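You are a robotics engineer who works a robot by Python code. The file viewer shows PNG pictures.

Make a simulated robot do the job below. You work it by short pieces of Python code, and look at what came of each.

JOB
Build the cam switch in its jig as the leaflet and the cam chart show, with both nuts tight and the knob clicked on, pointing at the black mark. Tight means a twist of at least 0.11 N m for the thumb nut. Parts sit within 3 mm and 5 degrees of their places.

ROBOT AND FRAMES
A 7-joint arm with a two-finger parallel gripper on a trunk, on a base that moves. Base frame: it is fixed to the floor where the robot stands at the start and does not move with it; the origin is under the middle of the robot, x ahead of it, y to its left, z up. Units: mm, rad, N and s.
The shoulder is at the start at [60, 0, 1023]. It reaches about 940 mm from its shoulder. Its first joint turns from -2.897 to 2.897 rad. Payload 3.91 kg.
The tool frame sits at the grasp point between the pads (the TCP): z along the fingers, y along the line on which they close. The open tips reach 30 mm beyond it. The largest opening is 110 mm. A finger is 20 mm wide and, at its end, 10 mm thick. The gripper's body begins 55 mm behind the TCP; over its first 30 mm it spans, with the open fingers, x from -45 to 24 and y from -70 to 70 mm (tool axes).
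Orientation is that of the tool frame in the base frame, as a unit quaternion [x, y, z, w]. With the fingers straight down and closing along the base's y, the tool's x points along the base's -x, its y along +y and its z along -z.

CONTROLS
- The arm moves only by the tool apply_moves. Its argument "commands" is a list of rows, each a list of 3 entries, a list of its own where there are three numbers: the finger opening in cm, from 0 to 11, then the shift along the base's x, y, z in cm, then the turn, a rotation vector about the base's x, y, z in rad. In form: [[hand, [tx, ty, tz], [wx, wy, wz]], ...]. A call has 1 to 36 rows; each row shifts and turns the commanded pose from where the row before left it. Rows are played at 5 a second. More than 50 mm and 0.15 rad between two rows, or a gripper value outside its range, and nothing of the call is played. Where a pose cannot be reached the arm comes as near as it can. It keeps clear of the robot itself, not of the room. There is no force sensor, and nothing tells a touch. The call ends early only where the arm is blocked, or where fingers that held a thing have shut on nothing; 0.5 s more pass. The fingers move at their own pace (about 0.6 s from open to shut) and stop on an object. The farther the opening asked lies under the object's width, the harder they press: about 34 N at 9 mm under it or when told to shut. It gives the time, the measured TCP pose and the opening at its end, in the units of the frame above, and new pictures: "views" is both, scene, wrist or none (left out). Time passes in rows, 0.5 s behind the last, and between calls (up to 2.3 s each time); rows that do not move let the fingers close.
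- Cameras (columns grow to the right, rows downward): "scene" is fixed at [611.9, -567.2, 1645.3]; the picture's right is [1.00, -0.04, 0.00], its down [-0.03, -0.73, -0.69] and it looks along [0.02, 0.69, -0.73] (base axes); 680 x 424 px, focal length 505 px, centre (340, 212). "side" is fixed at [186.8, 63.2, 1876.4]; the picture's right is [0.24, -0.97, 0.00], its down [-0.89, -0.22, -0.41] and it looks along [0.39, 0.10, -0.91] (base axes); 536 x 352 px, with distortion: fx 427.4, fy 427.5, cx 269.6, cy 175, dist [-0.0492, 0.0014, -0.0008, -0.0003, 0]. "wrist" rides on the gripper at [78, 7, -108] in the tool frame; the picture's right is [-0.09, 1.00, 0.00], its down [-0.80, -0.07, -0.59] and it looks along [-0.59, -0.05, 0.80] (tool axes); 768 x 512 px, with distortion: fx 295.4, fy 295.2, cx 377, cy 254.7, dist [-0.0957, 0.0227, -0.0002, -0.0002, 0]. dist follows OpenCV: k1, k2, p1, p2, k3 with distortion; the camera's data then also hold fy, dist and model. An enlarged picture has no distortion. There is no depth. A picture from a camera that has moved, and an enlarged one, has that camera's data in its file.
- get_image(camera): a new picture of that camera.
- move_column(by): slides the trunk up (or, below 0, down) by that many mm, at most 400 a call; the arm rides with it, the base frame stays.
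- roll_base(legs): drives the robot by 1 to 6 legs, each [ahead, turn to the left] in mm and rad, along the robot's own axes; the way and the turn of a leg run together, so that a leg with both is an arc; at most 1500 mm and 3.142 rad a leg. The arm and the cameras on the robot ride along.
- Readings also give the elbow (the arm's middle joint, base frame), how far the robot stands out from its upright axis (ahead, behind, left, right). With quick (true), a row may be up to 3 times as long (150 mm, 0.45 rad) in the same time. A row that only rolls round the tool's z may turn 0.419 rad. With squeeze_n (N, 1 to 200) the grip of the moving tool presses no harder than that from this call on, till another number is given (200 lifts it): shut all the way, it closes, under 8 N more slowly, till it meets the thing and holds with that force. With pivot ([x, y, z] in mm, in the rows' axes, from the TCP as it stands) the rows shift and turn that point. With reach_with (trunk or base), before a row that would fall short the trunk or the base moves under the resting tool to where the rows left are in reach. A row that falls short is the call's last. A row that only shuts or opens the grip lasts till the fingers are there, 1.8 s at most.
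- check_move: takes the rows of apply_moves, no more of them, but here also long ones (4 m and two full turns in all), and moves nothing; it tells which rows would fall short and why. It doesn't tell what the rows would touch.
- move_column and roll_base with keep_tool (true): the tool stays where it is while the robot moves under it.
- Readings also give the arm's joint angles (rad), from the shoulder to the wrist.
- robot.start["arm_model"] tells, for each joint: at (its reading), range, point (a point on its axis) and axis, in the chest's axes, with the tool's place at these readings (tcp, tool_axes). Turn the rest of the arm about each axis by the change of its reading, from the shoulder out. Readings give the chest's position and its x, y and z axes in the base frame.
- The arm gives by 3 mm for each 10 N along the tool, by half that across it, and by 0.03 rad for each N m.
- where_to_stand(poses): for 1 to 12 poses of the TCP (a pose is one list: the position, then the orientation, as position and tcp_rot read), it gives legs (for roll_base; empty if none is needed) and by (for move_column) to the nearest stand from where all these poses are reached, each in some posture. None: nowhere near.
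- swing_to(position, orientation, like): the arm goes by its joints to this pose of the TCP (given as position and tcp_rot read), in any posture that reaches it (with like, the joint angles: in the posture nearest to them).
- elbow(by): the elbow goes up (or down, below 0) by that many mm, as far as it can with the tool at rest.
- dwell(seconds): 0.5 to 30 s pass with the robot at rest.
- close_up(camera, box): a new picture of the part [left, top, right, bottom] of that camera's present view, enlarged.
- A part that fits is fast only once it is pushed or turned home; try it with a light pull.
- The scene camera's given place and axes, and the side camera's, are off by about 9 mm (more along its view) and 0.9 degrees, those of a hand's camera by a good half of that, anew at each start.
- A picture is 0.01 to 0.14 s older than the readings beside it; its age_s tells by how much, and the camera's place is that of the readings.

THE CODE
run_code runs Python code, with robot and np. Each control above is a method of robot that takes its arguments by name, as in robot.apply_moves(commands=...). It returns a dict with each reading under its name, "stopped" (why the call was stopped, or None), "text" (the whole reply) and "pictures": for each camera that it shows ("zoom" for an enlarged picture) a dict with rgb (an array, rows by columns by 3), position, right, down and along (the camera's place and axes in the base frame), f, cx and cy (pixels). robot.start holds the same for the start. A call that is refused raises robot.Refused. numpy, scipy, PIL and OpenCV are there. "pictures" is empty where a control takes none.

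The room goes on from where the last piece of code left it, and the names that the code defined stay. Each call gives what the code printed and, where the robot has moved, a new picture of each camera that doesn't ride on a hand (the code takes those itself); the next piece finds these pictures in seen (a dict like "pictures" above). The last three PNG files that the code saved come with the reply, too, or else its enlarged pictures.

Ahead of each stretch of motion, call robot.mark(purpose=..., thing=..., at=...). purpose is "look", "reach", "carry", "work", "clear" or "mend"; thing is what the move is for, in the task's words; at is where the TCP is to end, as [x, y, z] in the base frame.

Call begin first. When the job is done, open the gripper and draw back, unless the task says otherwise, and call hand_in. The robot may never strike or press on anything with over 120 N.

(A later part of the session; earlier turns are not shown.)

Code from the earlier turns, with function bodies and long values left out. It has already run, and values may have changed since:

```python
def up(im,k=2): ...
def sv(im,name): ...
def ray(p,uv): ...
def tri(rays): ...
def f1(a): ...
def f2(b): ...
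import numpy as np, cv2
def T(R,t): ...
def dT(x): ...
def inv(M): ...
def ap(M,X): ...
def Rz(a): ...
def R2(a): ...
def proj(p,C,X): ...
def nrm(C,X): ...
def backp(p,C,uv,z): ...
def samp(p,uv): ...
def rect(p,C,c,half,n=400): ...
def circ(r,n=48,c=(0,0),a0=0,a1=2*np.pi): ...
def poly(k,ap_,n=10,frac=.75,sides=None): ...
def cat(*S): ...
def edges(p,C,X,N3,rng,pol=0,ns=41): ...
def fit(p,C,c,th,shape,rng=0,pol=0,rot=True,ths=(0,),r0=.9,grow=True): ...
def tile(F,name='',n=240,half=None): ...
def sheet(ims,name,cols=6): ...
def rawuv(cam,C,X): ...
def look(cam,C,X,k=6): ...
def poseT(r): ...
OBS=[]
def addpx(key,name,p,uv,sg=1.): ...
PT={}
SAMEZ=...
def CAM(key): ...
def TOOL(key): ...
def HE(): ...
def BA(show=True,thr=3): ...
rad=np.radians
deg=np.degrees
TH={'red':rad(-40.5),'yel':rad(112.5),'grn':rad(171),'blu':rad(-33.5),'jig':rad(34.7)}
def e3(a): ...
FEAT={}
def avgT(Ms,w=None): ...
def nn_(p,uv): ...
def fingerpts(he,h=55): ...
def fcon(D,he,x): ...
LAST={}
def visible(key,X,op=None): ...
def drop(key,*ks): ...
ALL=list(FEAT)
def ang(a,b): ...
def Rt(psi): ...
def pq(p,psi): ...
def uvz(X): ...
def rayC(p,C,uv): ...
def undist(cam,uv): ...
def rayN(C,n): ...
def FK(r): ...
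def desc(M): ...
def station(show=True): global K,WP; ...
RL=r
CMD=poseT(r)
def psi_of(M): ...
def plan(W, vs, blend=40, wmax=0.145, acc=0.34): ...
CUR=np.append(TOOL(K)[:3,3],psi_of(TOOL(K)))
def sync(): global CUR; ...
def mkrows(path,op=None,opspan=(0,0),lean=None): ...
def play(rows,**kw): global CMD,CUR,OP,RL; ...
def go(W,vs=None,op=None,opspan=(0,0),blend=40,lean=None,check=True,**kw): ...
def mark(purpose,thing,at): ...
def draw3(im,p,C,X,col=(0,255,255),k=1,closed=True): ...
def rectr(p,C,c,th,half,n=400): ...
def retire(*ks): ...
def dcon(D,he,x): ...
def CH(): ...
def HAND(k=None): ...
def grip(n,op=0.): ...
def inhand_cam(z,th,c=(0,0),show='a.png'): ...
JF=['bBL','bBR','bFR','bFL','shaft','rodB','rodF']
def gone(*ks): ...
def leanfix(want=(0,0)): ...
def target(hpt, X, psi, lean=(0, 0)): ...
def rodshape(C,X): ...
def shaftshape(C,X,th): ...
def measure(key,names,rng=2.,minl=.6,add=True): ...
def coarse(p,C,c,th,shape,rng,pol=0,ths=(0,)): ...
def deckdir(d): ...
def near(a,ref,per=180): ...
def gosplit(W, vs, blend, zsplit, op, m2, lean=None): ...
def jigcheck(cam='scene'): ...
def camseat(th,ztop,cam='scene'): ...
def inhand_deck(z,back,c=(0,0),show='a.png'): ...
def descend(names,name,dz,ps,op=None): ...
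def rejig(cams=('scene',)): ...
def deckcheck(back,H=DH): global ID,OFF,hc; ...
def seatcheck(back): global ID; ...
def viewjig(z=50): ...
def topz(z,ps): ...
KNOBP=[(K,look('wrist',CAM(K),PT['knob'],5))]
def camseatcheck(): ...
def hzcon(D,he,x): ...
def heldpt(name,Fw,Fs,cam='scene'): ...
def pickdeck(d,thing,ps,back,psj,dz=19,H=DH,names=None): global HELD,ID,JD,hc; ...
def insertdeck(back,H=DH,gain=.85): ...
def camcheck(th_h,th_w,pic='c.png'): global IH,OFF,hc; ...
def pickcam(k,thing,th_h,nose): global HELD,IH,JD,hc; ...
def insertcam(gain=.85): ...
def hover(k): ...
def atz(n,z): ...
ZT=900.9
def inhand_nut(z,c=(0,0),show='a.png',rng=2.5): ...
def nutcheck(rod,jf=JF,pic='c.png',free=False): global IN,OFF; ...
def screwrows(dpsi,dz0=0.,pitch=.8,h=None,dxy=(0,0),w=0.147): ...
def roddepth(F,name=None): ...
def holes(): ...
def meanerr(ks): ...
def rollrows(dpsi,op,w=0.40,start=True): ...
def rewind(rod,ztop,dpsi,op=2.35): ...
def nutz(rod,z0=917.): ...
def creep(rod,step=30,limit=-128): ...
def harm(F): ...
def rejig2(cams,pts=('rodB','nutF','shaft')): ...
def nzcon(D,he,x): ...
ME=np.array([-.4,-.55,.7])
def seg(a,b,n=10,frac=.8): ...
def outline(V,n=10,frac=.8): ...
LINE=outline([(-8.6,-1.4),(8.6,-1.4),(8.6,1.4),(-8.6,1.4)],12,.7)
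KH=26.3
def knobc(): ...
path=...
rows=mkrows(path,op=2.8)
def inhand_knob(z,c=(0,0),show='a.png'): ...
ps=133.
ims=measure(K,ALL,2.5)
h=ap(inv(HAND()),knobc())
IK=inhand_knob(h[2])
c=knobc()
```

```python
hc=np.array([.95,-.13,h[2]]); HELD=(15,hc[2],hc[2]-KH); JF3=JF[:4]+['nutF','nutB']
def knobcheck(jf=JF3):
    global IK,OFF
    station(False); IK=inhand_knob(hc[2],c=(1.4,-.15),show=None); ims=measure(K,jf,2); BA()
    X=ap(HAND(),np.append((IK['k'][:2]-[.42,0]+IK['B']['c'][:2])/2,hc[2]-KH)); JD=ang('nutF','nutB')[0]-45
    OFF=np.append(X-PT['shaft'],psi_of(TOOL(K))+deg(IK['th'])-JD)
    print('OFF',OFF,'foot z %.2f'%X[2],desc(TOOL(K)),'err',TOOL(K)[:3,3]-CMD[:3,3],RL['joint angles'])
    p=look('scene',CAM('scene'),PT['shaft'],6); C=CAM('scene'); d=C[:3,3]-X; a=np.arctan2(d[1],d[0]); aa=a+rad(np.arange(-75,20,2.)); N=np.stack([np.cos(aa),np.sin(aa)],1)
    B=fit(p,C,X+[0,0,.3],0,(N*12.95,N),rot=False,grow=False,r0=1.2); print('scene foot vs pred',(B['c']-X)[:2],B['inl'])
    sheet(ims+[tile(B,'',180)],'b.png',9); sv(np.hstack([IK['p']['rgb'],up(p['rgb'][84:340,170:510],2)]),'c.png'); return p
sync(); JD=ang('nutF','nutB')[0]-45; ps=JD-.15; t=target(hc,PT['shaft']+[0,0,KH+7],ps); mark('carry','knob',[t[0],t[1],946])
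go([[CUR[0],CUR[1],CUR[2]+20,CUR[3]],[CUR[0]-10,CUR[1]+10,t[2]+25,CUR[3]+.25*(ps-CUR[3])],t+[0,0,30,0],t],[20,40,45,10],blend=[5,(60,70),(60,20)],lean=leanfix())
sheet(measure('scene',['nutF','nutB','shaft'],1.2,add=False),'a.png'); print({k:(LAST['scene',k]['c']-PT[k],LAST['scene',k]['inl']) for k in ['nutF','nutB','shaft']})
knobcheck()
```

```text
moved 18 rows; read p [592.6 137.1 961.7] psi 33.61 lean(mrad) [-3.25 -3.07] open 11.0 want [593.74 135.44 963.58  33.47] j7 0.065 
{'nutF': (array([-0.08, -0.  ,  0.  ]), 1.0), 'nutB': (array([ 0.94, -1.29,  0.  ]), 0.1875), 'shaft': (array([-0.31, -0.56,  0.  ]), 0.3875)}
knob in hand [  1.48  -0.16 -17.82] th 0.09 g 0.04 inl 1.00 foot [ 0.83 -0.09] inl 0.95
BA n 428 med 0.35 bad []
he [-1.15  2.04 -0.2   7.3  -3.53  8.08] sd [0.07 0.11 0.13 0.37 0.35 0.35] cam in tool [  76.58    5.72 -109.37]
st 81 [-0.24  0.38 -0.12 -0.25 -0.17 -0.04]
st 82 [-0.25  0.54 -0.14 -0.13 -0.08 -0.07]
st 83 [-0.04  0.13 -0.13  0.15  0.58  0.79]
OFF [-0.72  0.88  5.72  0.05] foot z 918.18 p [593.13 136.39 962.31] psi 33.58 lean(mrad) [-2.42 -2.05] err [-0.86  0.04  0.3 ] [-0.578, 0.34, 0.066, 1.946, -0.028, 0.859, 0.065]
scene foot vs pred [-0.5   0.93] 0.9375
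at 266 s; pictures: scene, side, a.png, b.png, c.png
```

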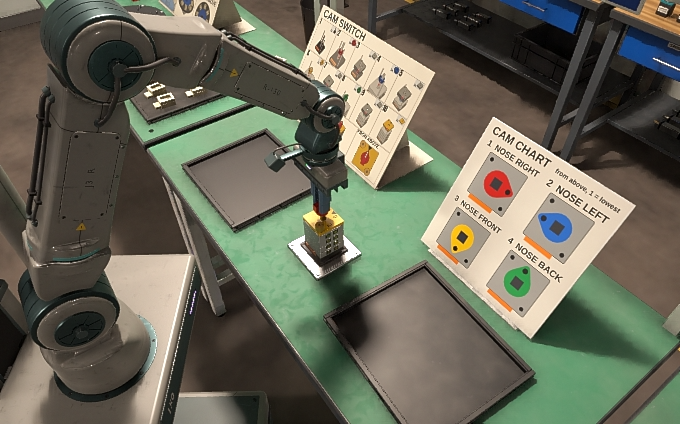

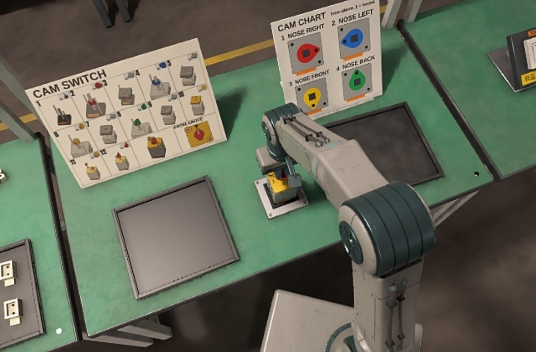

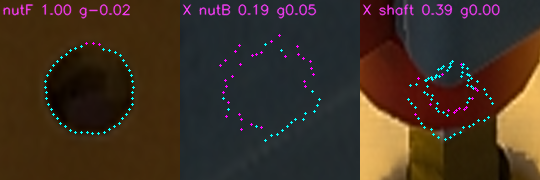

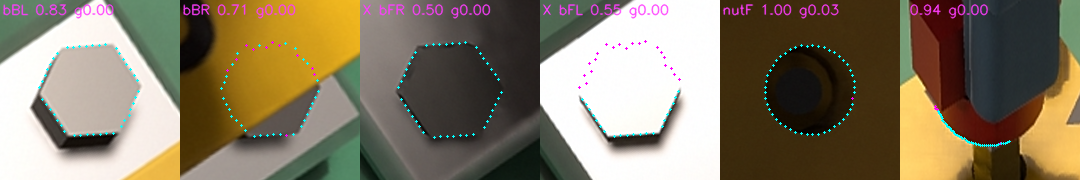

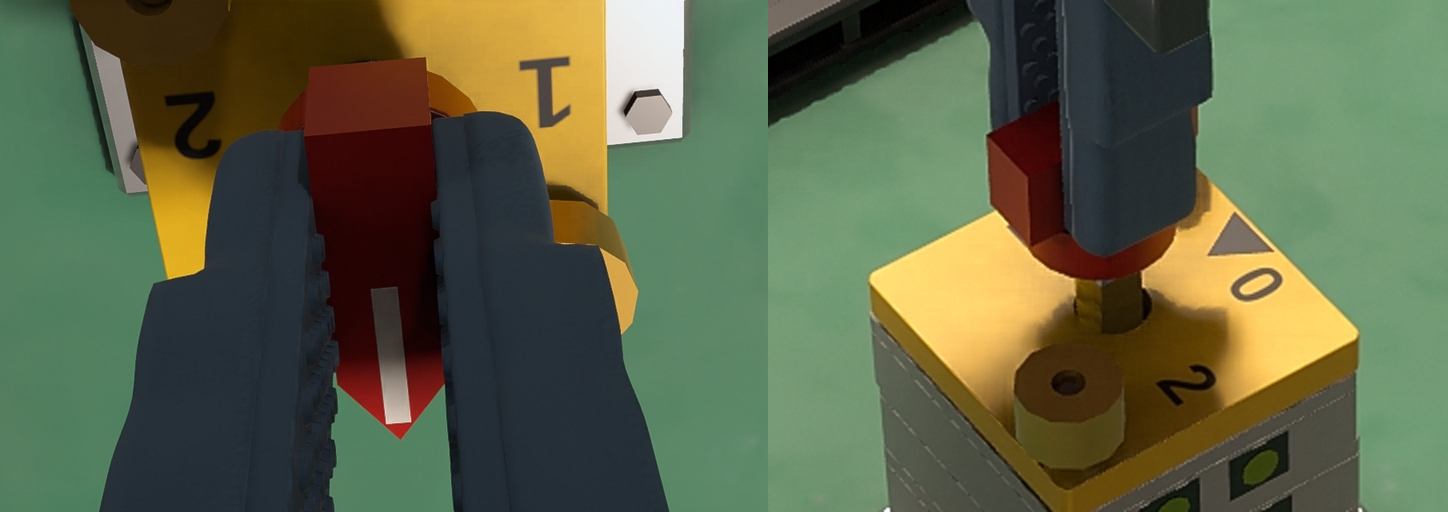

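```python
drop(K,'bBR'); BA(False)
TAIL=cat(seg((0,6.05),(0,-6.05),16,.85),seg((0,-6.05),(5,-6.05),8,.8),seg((5,6.05),(0,6.05),8,.8))
def tailfit():
    zt=hc[2]-.15; Fw=fit(IK['p'],CH(),np.array([IK['k'][0]-17.45,IK['k'][1],zt]),0,TAIL,rng=.8,rot=False,grow=False,r0=.4); X=ap(HAND(),Fw['c']); ims=[tile(Fw,'w',300)]; n=None
    for cam in ('scene','side'):
        p=look(cam,CAM(cam),X,6); F=fit(p,CAM(cam),X,rad(psi_of(TOOL(K))),TAIL,rng=1.3,rot=False,grow=False,r0=.4); ims.append(tile(F,cam,300)); print(cam,F['c']-X,F['inl'])
    print(Fw['c']); sheet([(255*(i/255)**.6) for i in ims],'a.png')
tailfit()
X=ap(HAND(),np.array([.95,-.13,hc[2]-KH])); print(X-PT['shaft'])
```

```text
scene [-0.44  0.85  0.  ] 0.90625
side [ 0.02 -0.18  0.  ] 1.0
[-16.11  -0.08 -17.97]
[-0.66  0.9   5.56]
at 266 s; pictures: a.png
```

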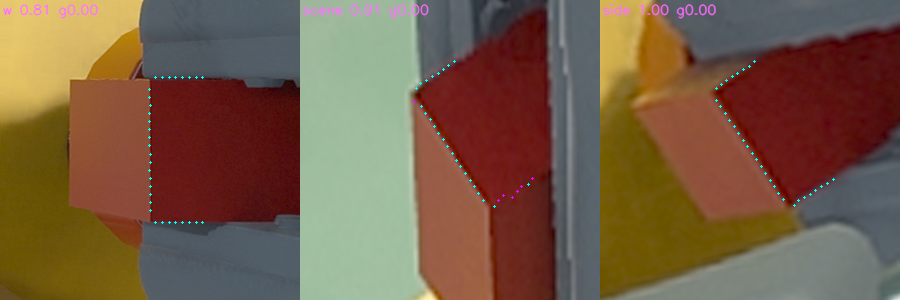

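```python
def tail3():
    zt=hc[2]-.15; X=ap(HAND(),np.array([IK['k'][0]-17.55,IK['k'][1],zt])); ims=[]; rays=[]
    for cam in ('scene','side'):
        p=look(cam,CAM(cam),X,6); F=fit(p,CAM(cam),X,rad(psi_of(TOOL(K))),TAIL,rng=1.8,rot=False,grow=False,r0=.4); ims.append(tile(F,cam,300)); rays.append(rayN(CAM(cam),F['n']))
    Y,e=tri(rays); Y=Y+17.05*e3(rad(psi_of(TOOL(K)))); print('knob top by fixed cameras: off',(Y-PT['shaft'])[:2],'top z %.2f foot z %.2f'%(Y[2],Y[2]-26.15),np.round(e,2),'tcp-top %.2f'%(TOOL(K)[2,3]-Y[2]),'cmd z %.2f'%CMD[2,3]); sheet([(255*(i/255)**.6) for i in ims],'a.png'); return Y
sync(); t=CUR+[.95,-.55,-5.3,-.05]
go([t,t-[0,0,6.4,0]],[3,3.5],blend=.5,lean=np.array(leanfix())*.5); knobcheck(['bBL','bFR','bFL','nutF']); tail3()
```

```text
moved 6 rows; read p [593.5 134.7 950.6] psi 33.61 lean(mrad) [-3.25 -3.07] open 11.0 want [594.12 135.86 950.44  33.58] j7 0.065 
knob in hand [  1.47  -0.15 -17.82] th 0.10 g 0.04 inl 1.00 foot [ 0.83 -0.1 ] inl 0.89
BA n 431 med 0.35 bad []
he [-1.14  2.03 -0.19  7.3  -3.54  8.07] sd [0.07 0.11 0.13 0.37 0.35 0.35] cam in tool [  76.58    5.73 -109.35]
st 82 [-0.25  0.53 -0.14 -0.13 -0.08 -0.07]
st 83 [-0.07  0.06 -0.02 -0.08  0.16 -0.17]
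st 84 [-0.03  0.62 -0.03  0.39  0.11 -0.82]
OFF [ 0.37  0.51 -6.07  0.1 ] foot z 906.38 p [594.21 135.99 950.51] psi 33.68 lean(mrad) [-1.77 -1.98] err [-0.73  0.19  0.2 ] [-0.576, 0.36, 0.065, 1.955, -0.031, 0.829, 0.065]
scene foot vs pred [-0.2   0.63] 0.7083333333333334
knob top by fixed cameras: off [0.02 0.26] top z 933.48 foot z 907.33 [0.03 0.03] tcp-top 17.02 cmd z 950.31
at 268 s; pictures: scene, side, b.png, c.png, a.png
```

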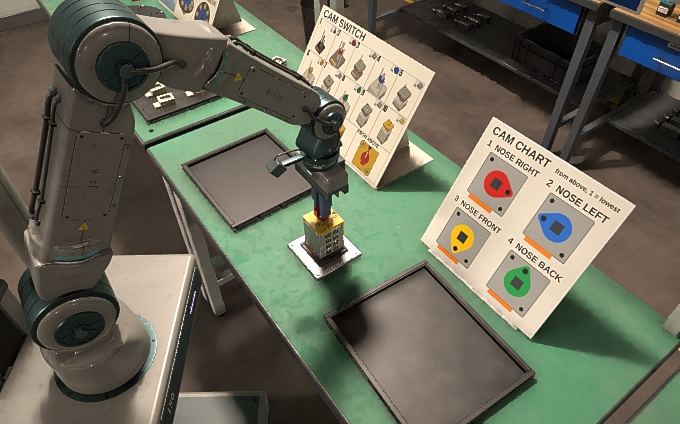

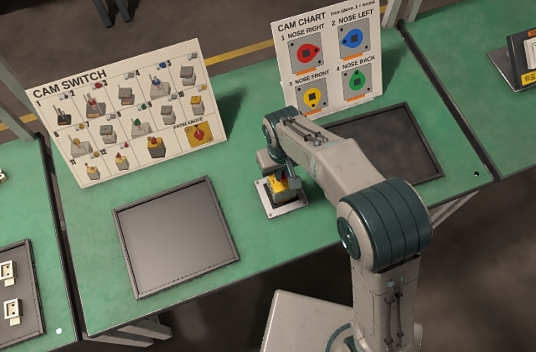

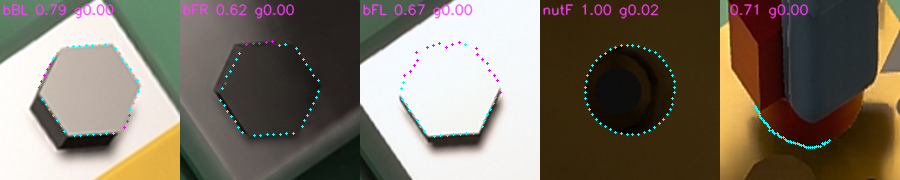

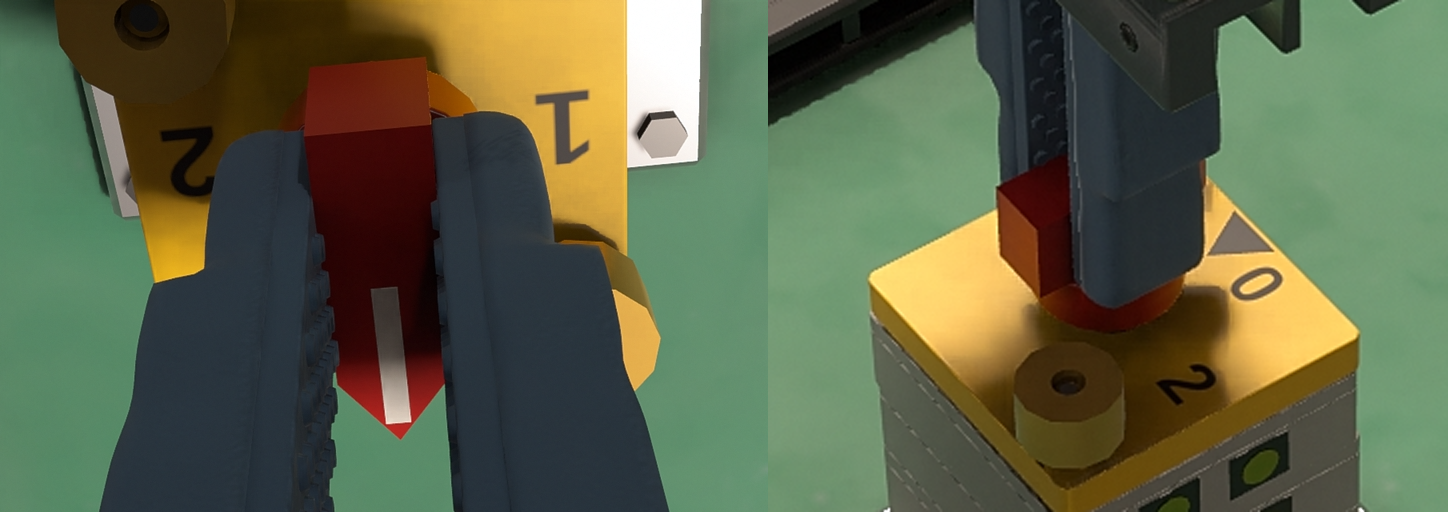

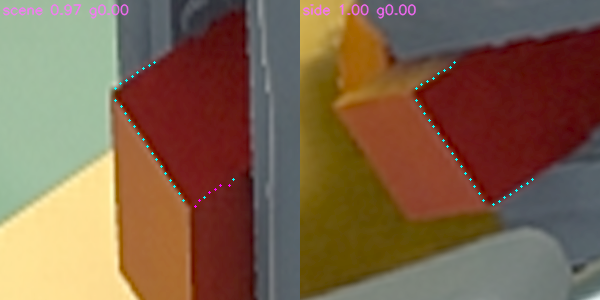

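```python
sync(); mark('work','knob',CUR-[0,0,5,0])
go([CUR+[0,-.1,-9.5,0]],[2.5]); knobcheck(['bBL','bFR','bFL','nutF']); Y1=tail3()
```

```text
moved 6 rows; read p [594.4 135.9 945. ] psi 33.61 lean(mrad) [ 0.58 -1.92] open 11.0 want [594.21 135.89 941.01  33.68] j7 0.065 
knob in hand [  1.47  -0.15 -17.82] th 0.14 g 0.04 inl 1.00 foot [ 0.78 -0.11] inl 0.87
BA n 434 med 0.34 bad []
he [-1.14  2.03 -0.19  7.31 -3.53  8.08] sd [0.06 0.11 0.13 0.37 0.35 0.35] cam in tool [  76.58    5.73 -109.35]
st 83 [-0.07  0.06 -0.02 -0.08  0.14 -0.16]
st 84 [-0.03  0.62 -0.03  0.42  0.09 -0.81]
st 85 [ 0.07  0.12  0.17 -0.23  0.24 -0.01]
OFF [  0.54   0.2  -11.12   0.15] foot z 901.33 p [594.28 135.64 945.45] psi 33.68 lean(mrad) [ 0.82 -0.66] err [-0.66 -0.06  4.65] [-0.578, 0.368, 0.065, 1.96, -0.033, 0.815, 0.065]
scene foot vs pred [-0.21  1.22] 0.3125
knob top by fixed cameras: off [0.07 0.09] top z 928.41 foot z 902.26 [0.05 0.05] tcp-top 17.04 cmd z 940.81
at 269 s; pictures: scene, side, b.png, c.png, a.png
```

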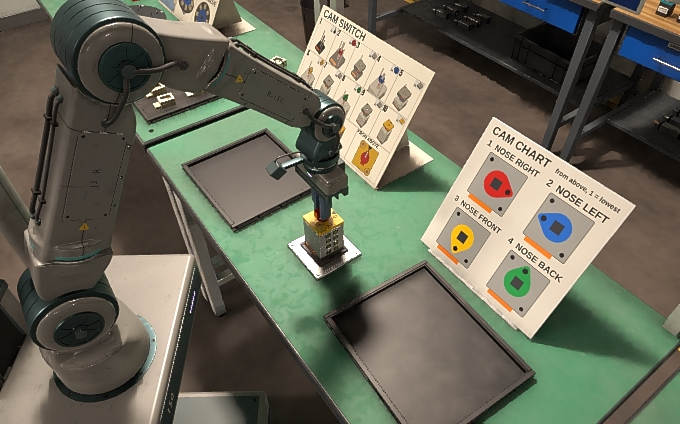

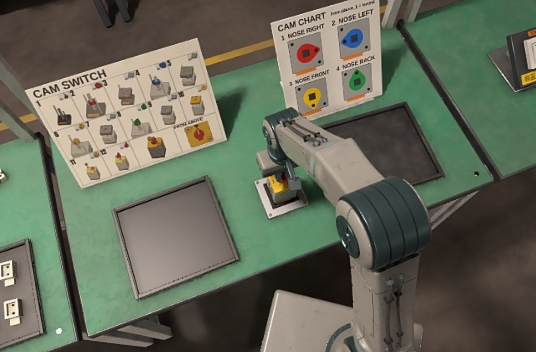

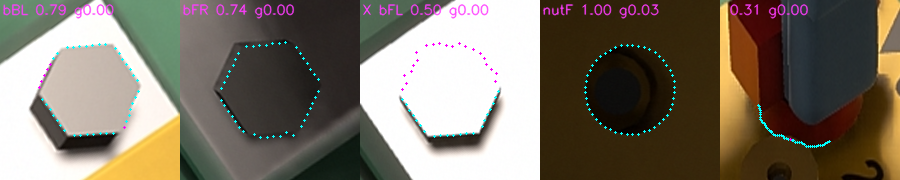

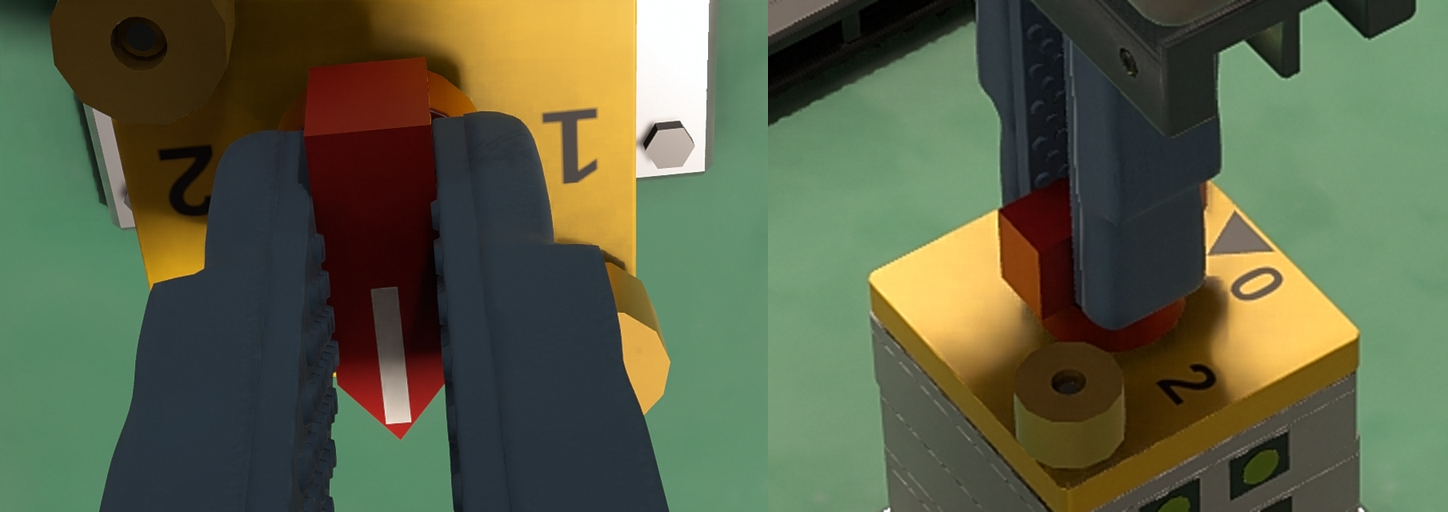

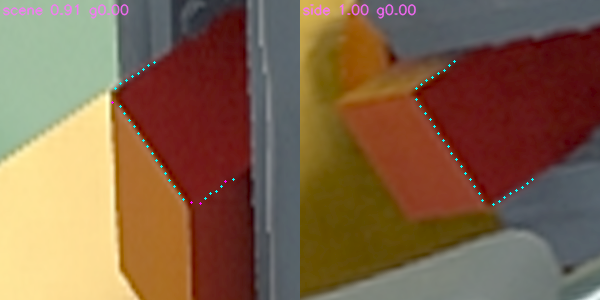

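```python
tgt=CUR.copy(); tgt[2]-=5.5
mark('work','knob',[594.4,135.9,944.5])
go([tgt],[3])
knobcheck(['bBL','bFR','bFL','nutF']); Y2=tail3(); nutz('rodF',915.8)
```

```text
moved 4 rows; read p [594.4 135.9 945. ] psi 33.61 lean(mrad) [ 2.49 -1.34] open 11.0 want [594.21 135.89 935.51  33.68] j7 0.065 
knob in hand [  1.47  -0.15 -17.82] th 0.11 g 0.04 inl 1.00 foot [ 0.81 -0.1 ] inl 0.92
BA n 438 med 0.34 bad []
he [-1.14  2.03 -0.19  7.29 -3.53  8.08] sd [0.06 0.11 0.13 0.36 0.35 0.35] cam in tool [  76.58    5.73 -109.35]
st 84 [-0.03  0.61 -0.02  0.38  0.1  -0.81]
st 85 [ 0.07  0.11  0.18 -0.26  0.24 -0.03]
st 86 [ 0.01  0.15 -0.25 -0.25 -0.25 -0.26]
OFF [  0.52   0.2  -11.01   0.1 ] foot z 901.44 p [594.18 135.58 945.56] psi 33.66 lean(mrad) [2.61 0.39] err [-0.75 -0.12 10.26] [-0.576, 0.37, 0.065, 1.96, -0.033, 0.813, 0.065]
scene foot vs pred [-0.18  1.11] 0.375
knob top by fixed cameras: off [0.09 0.05] top z 928.43 foot z 902.28 [0. 0.] tcp-top 17.13 cmd z 935.31
scene nut top on axis z 916.06 side -1.00 inl 1.00 | plate [ 0.52 -0.35] 34.08
at 270 s; pictures: scene, side, b.png, c.png, a.png
```

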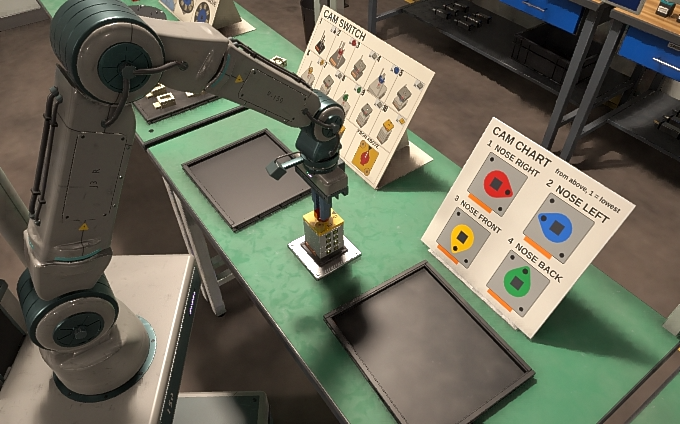

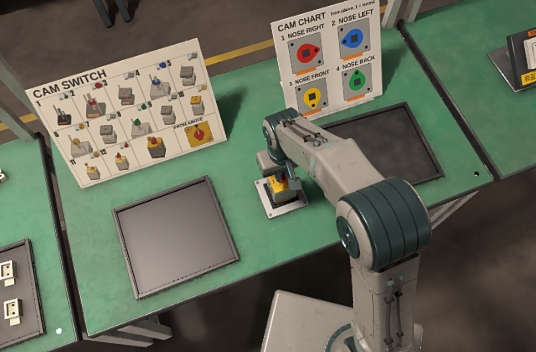

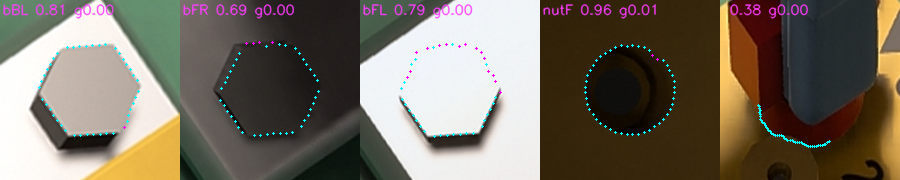

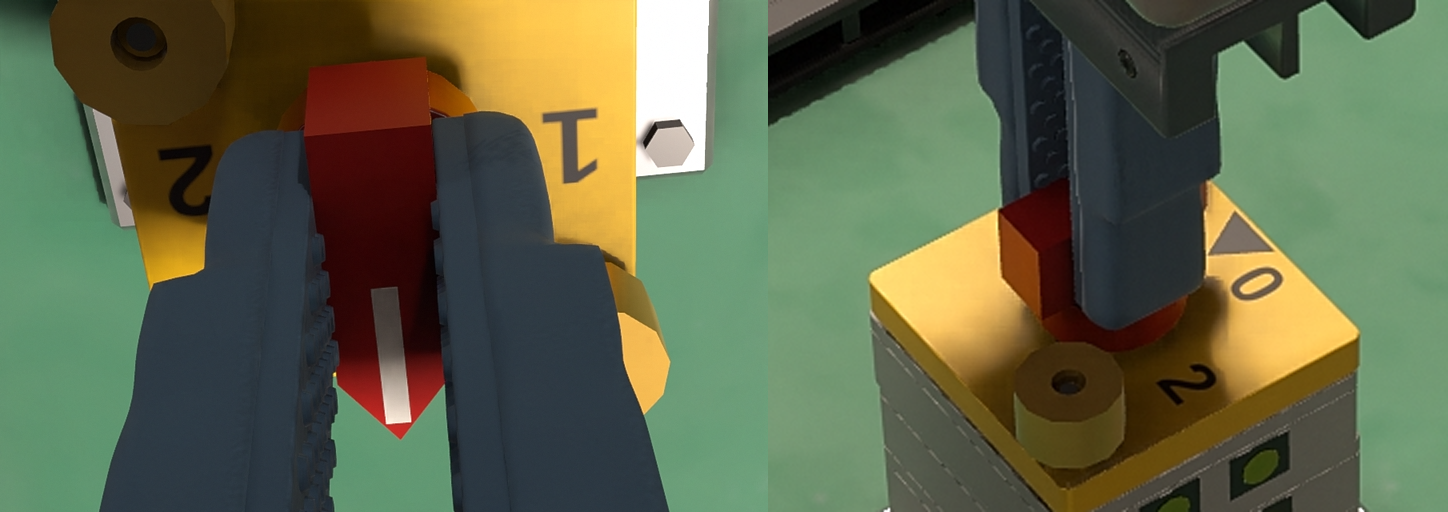

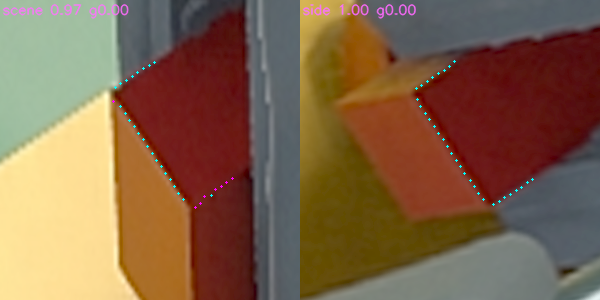

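```python
tgt=CUR.copy(); tgt[2]+=12.2
mark('work','knob',[594.4,135.9,947.2])
go([tgt],[6])
station(False); print(desc(TOOL(K)),CMD[:3,3]); Y3=tail3(); nutz('rodF',917.)
viewjig(30)
```

```text
moved 4 rows; read p [594.6 136.8 946.8] psi 33.72 lean(mrad) [-0.75 -4.41] open 11.0 want [594.21 135.89 947.71  33.68] j7 0.065 
p [595.01 135.26 946.66] psi 33.71 lean(mrad) [-1.65 -4.28] [594.93 135.7  947.51]
knob top by fixed cameras: off [0.39 0.34] top z 929.68 foot z 903.53 [0.01 0.01] tcp-top 16.98 cmd z 947.51
scene nut top on axis z 917.55 side -0.71 inl 0.98 | plate [0.7 0.9] 34.02
at 271 s; pictures: scene, side, a.png, c.png
```

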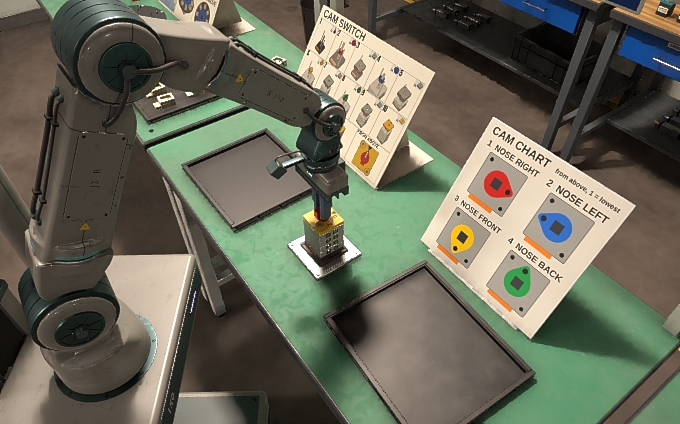

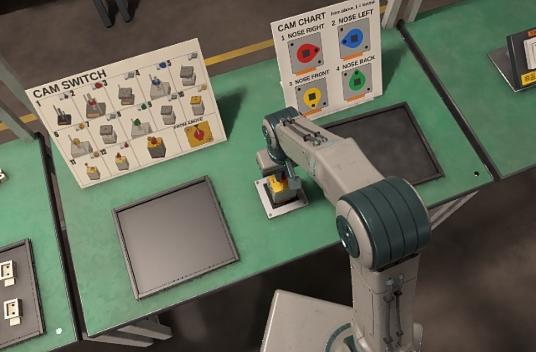

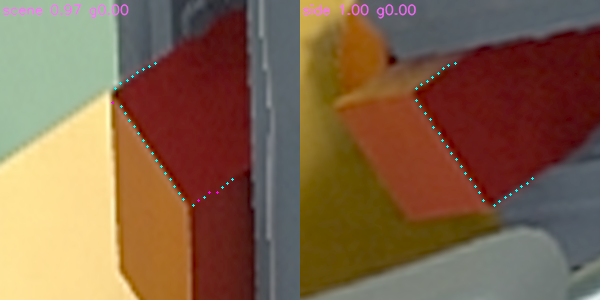

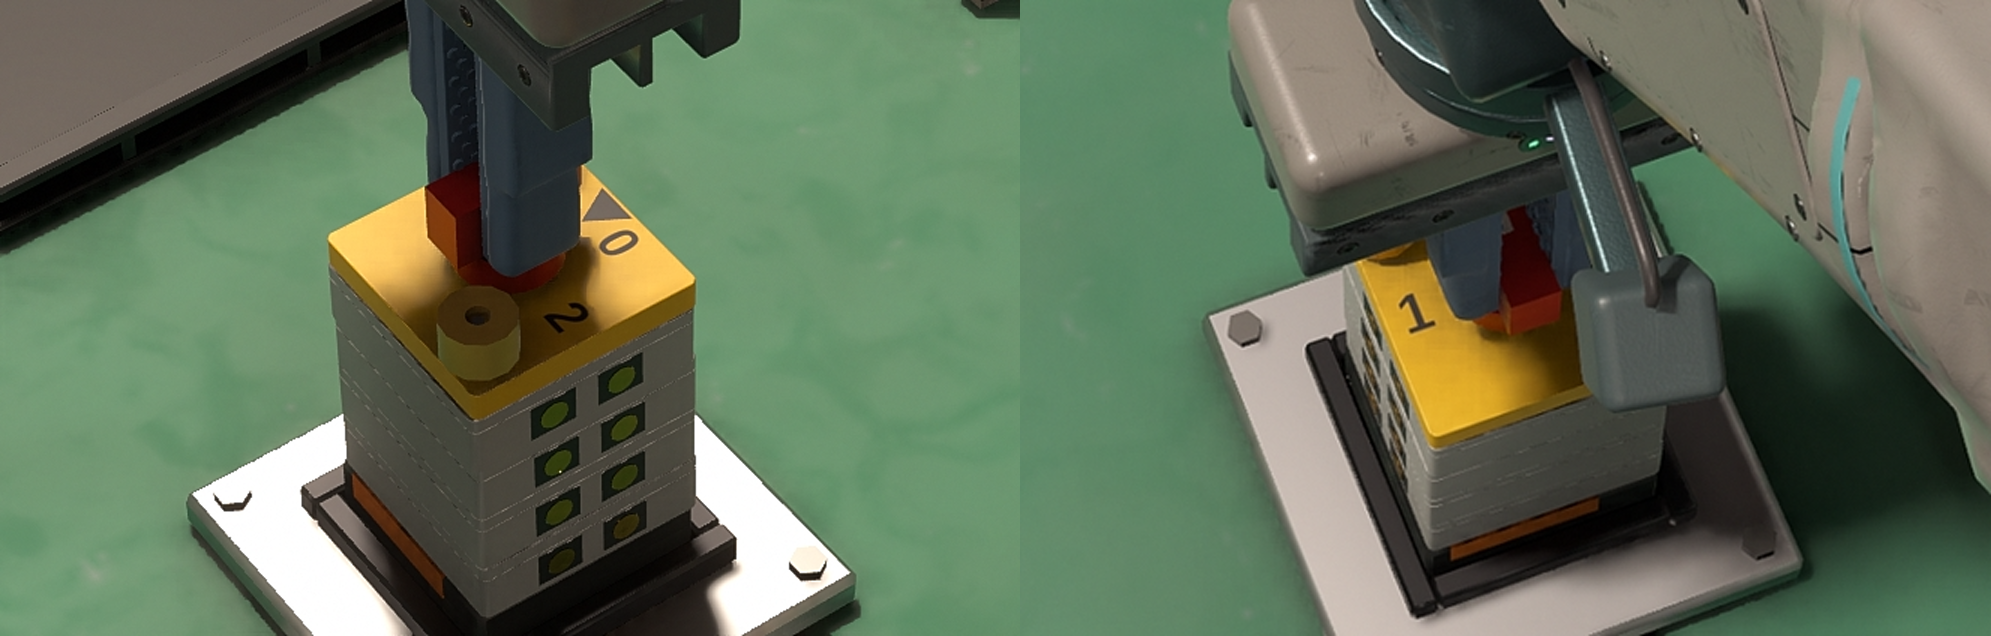

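```python
tgt=CUR.copy(); tgt[2]-=2.8
mark('work','knob',[594.4,135.9,945.0])
go([tgt],[3])
station(False); print(desc(TOOL(K)),CMD[:3,3]); Y4=tail3(); nutz('rodF',915.8)
```

```text
moved 3 rows; read p [594.4 136.8 945.1] psi 33.83 lean(mrad) [-0.75 -4.41] open 11.0 want [594.21 135.89 944.91  33.68] j7 0.065 
p [594.95 135.53 945.1 ] psi 33.76 lean(mrad) [-1.91 -3.98] [594.93 135.7  944.71]
knob top by fixed cameras: off [0.52 0.51] top z 928.78 foot z 902.63 [0.05 0.05] tcp-top 16.32 cmd z 944.71
scene nut top on axis z 916.84 side -0.47 inl 1.00 | plate [0.89 0.23] 33.97
at 272 s; pictures: scene, side, a.png
```

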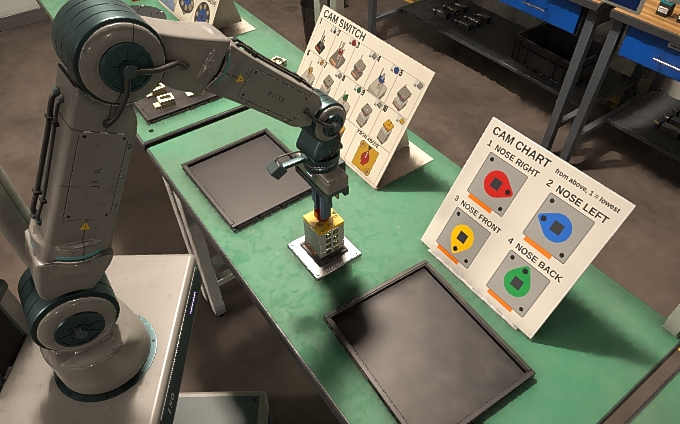

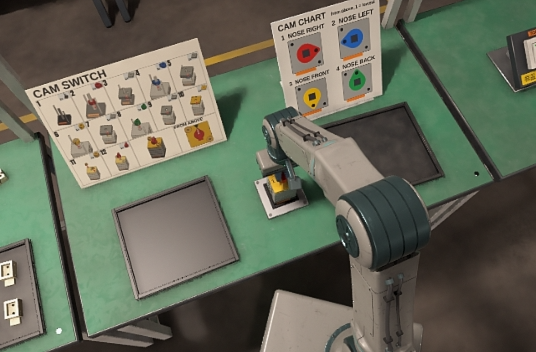

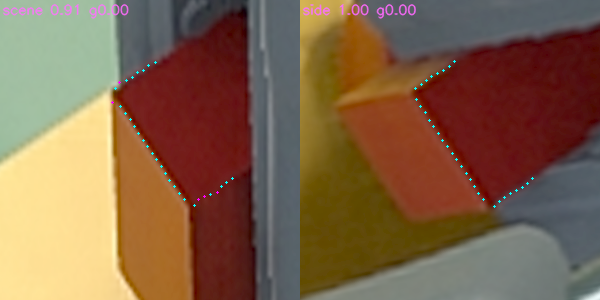

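```python
END=[520,50,1090,CUR[3]]
mark('clear','knob',END)
play([[2.2,[0,0,0],[0,0,0]]])
gosplit([[CUR[0],CUR[1],1030,CUR[3]],END],[25,40],35,990,6.0,('clear','knob',END))
pics=viewjig(30); print(topz(ZT,pics)); nutz('rodF',915.8); nutz('rodB',915.8)
```

```text
moved 1 rows; read p [594.5 136.8 945.1] psi 33.83 lean(mrad) [-1.75  5.74] open 21.6 want [594.21 135.89 944.91  33.68] j7 0.056 
moved 9 rows; read p [ 519.7   49.7 1091.1] psi 33.72 lean(mrad) [-4.23  7.08] open 60.1 want [ 520.     50.   1090.     33.68] j7 -0.054 
scene top outline [ 0.49 -0.25  0.  ] 34.23 0.06 0.84
side top outline [-0.09  0.67  0.  ] 34.04 0.15 0.73
tri (array([595.04, 136.58, 899.78]), [0.04258560233229842, 0.042585602332320664])
None
scene nut top on axis z 916.07 side -0.96 inl 0.81 | plate [ 0.5  -0.24] 34.23
scene nut top on axis z 915.87 side -0.19 inl 0.79 | plate [ 0.48 -0.21] 34.21
at 275 s; pictures: scene, side, c.png
```

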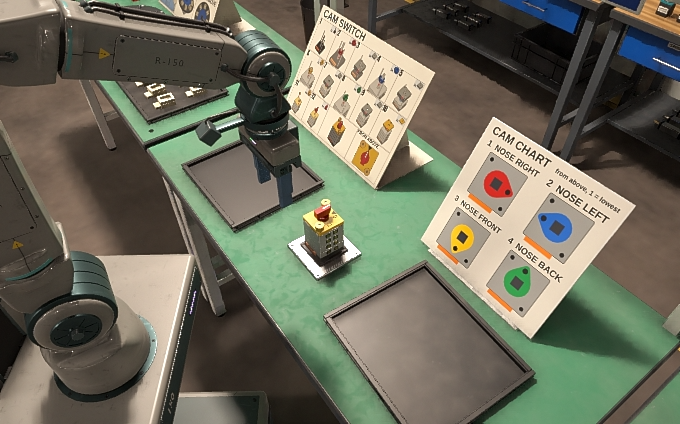

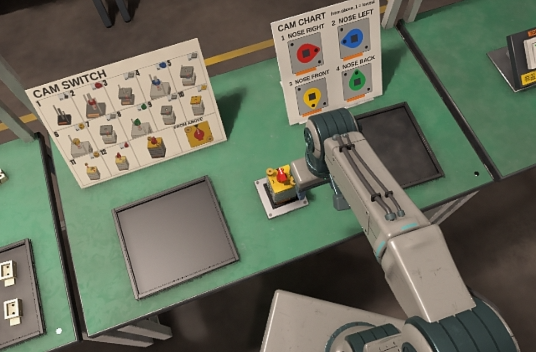

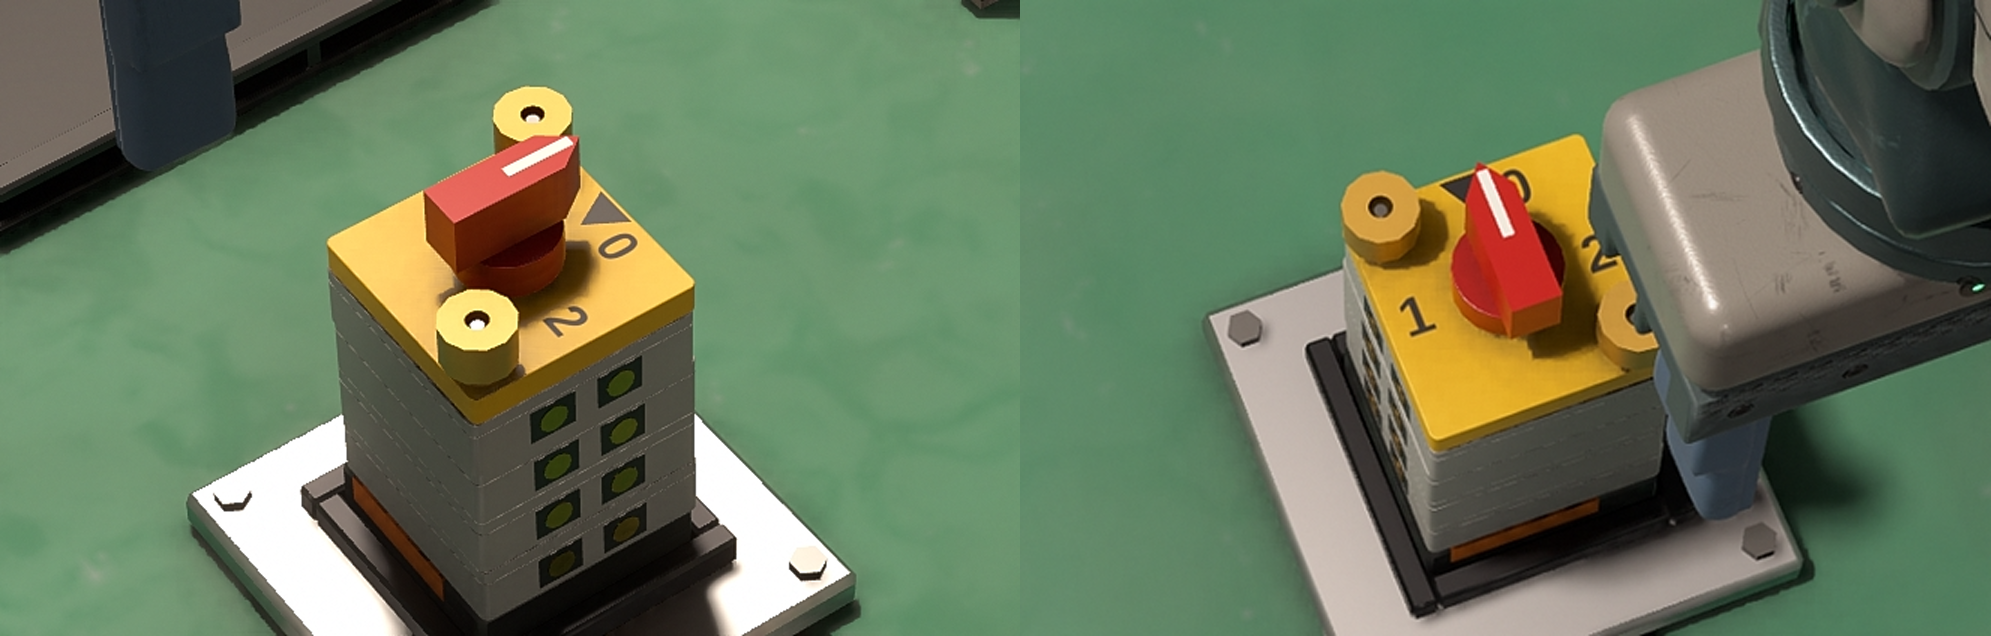

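```python
for cam in ('scene','side'):
    c=np.append(PT['shaft'][:2]+[.3,.1],928.4)+9.0*e3(rad(33.8)); p=look(cam,CAM(cam),c,6)
    F=fit(p,CAM(cam),c,rad(33.8),LINE,rng=1.5,pol=-1); print(cam,'knob line dir %.2f'%deg(F['th']),'off',(F['c']-c)[:2],'inl',F['inl'])
z1=robot.close_up(camera='side',box=[15,35,245,195])['pictures']['zoom']['rgb']
z2=robot.close_up(camera='side',box=[135,105,227,165])['pictures']['zoom']['rgb']
sv(up(z1,2.5),'a.png'); sv(up(z2,2),'b.png')
sv(robot.get_image(camera='wrist')['pictures']['wrist']['rgb'],'c.png')
```

```text
scene knob line dir 33.79 off [-0.39  0.45] inl 1.0
side knob line dir 33.77 off [-0.24  0.05] inl 1.0
at 275 s; pictures: a.png, b.png, c.png
```

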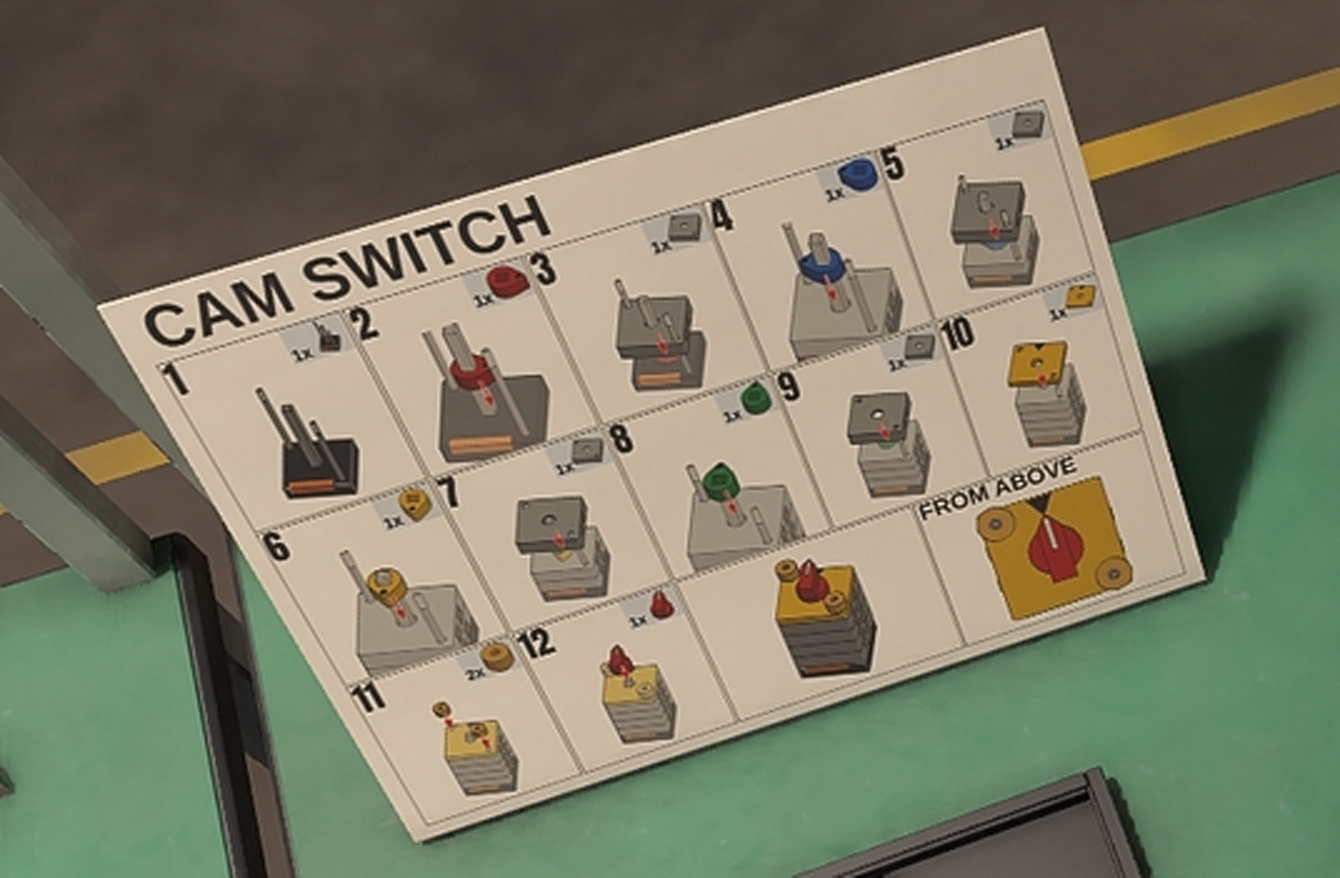

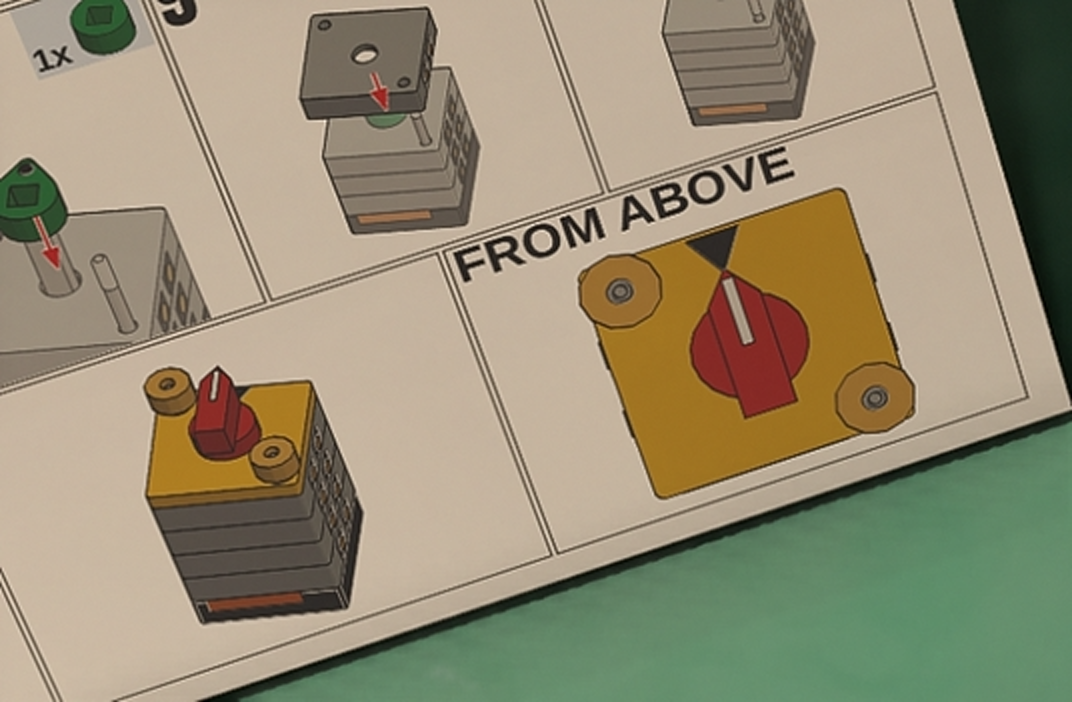

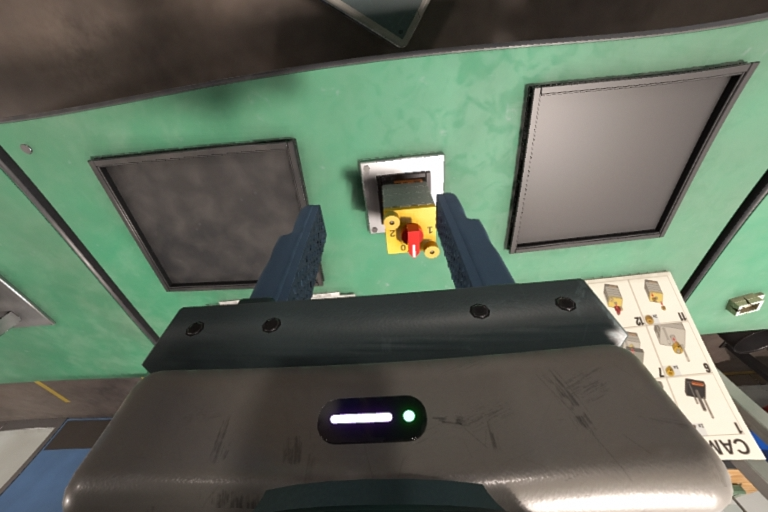

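Request:
hand_in()

```text
Handed in.
```

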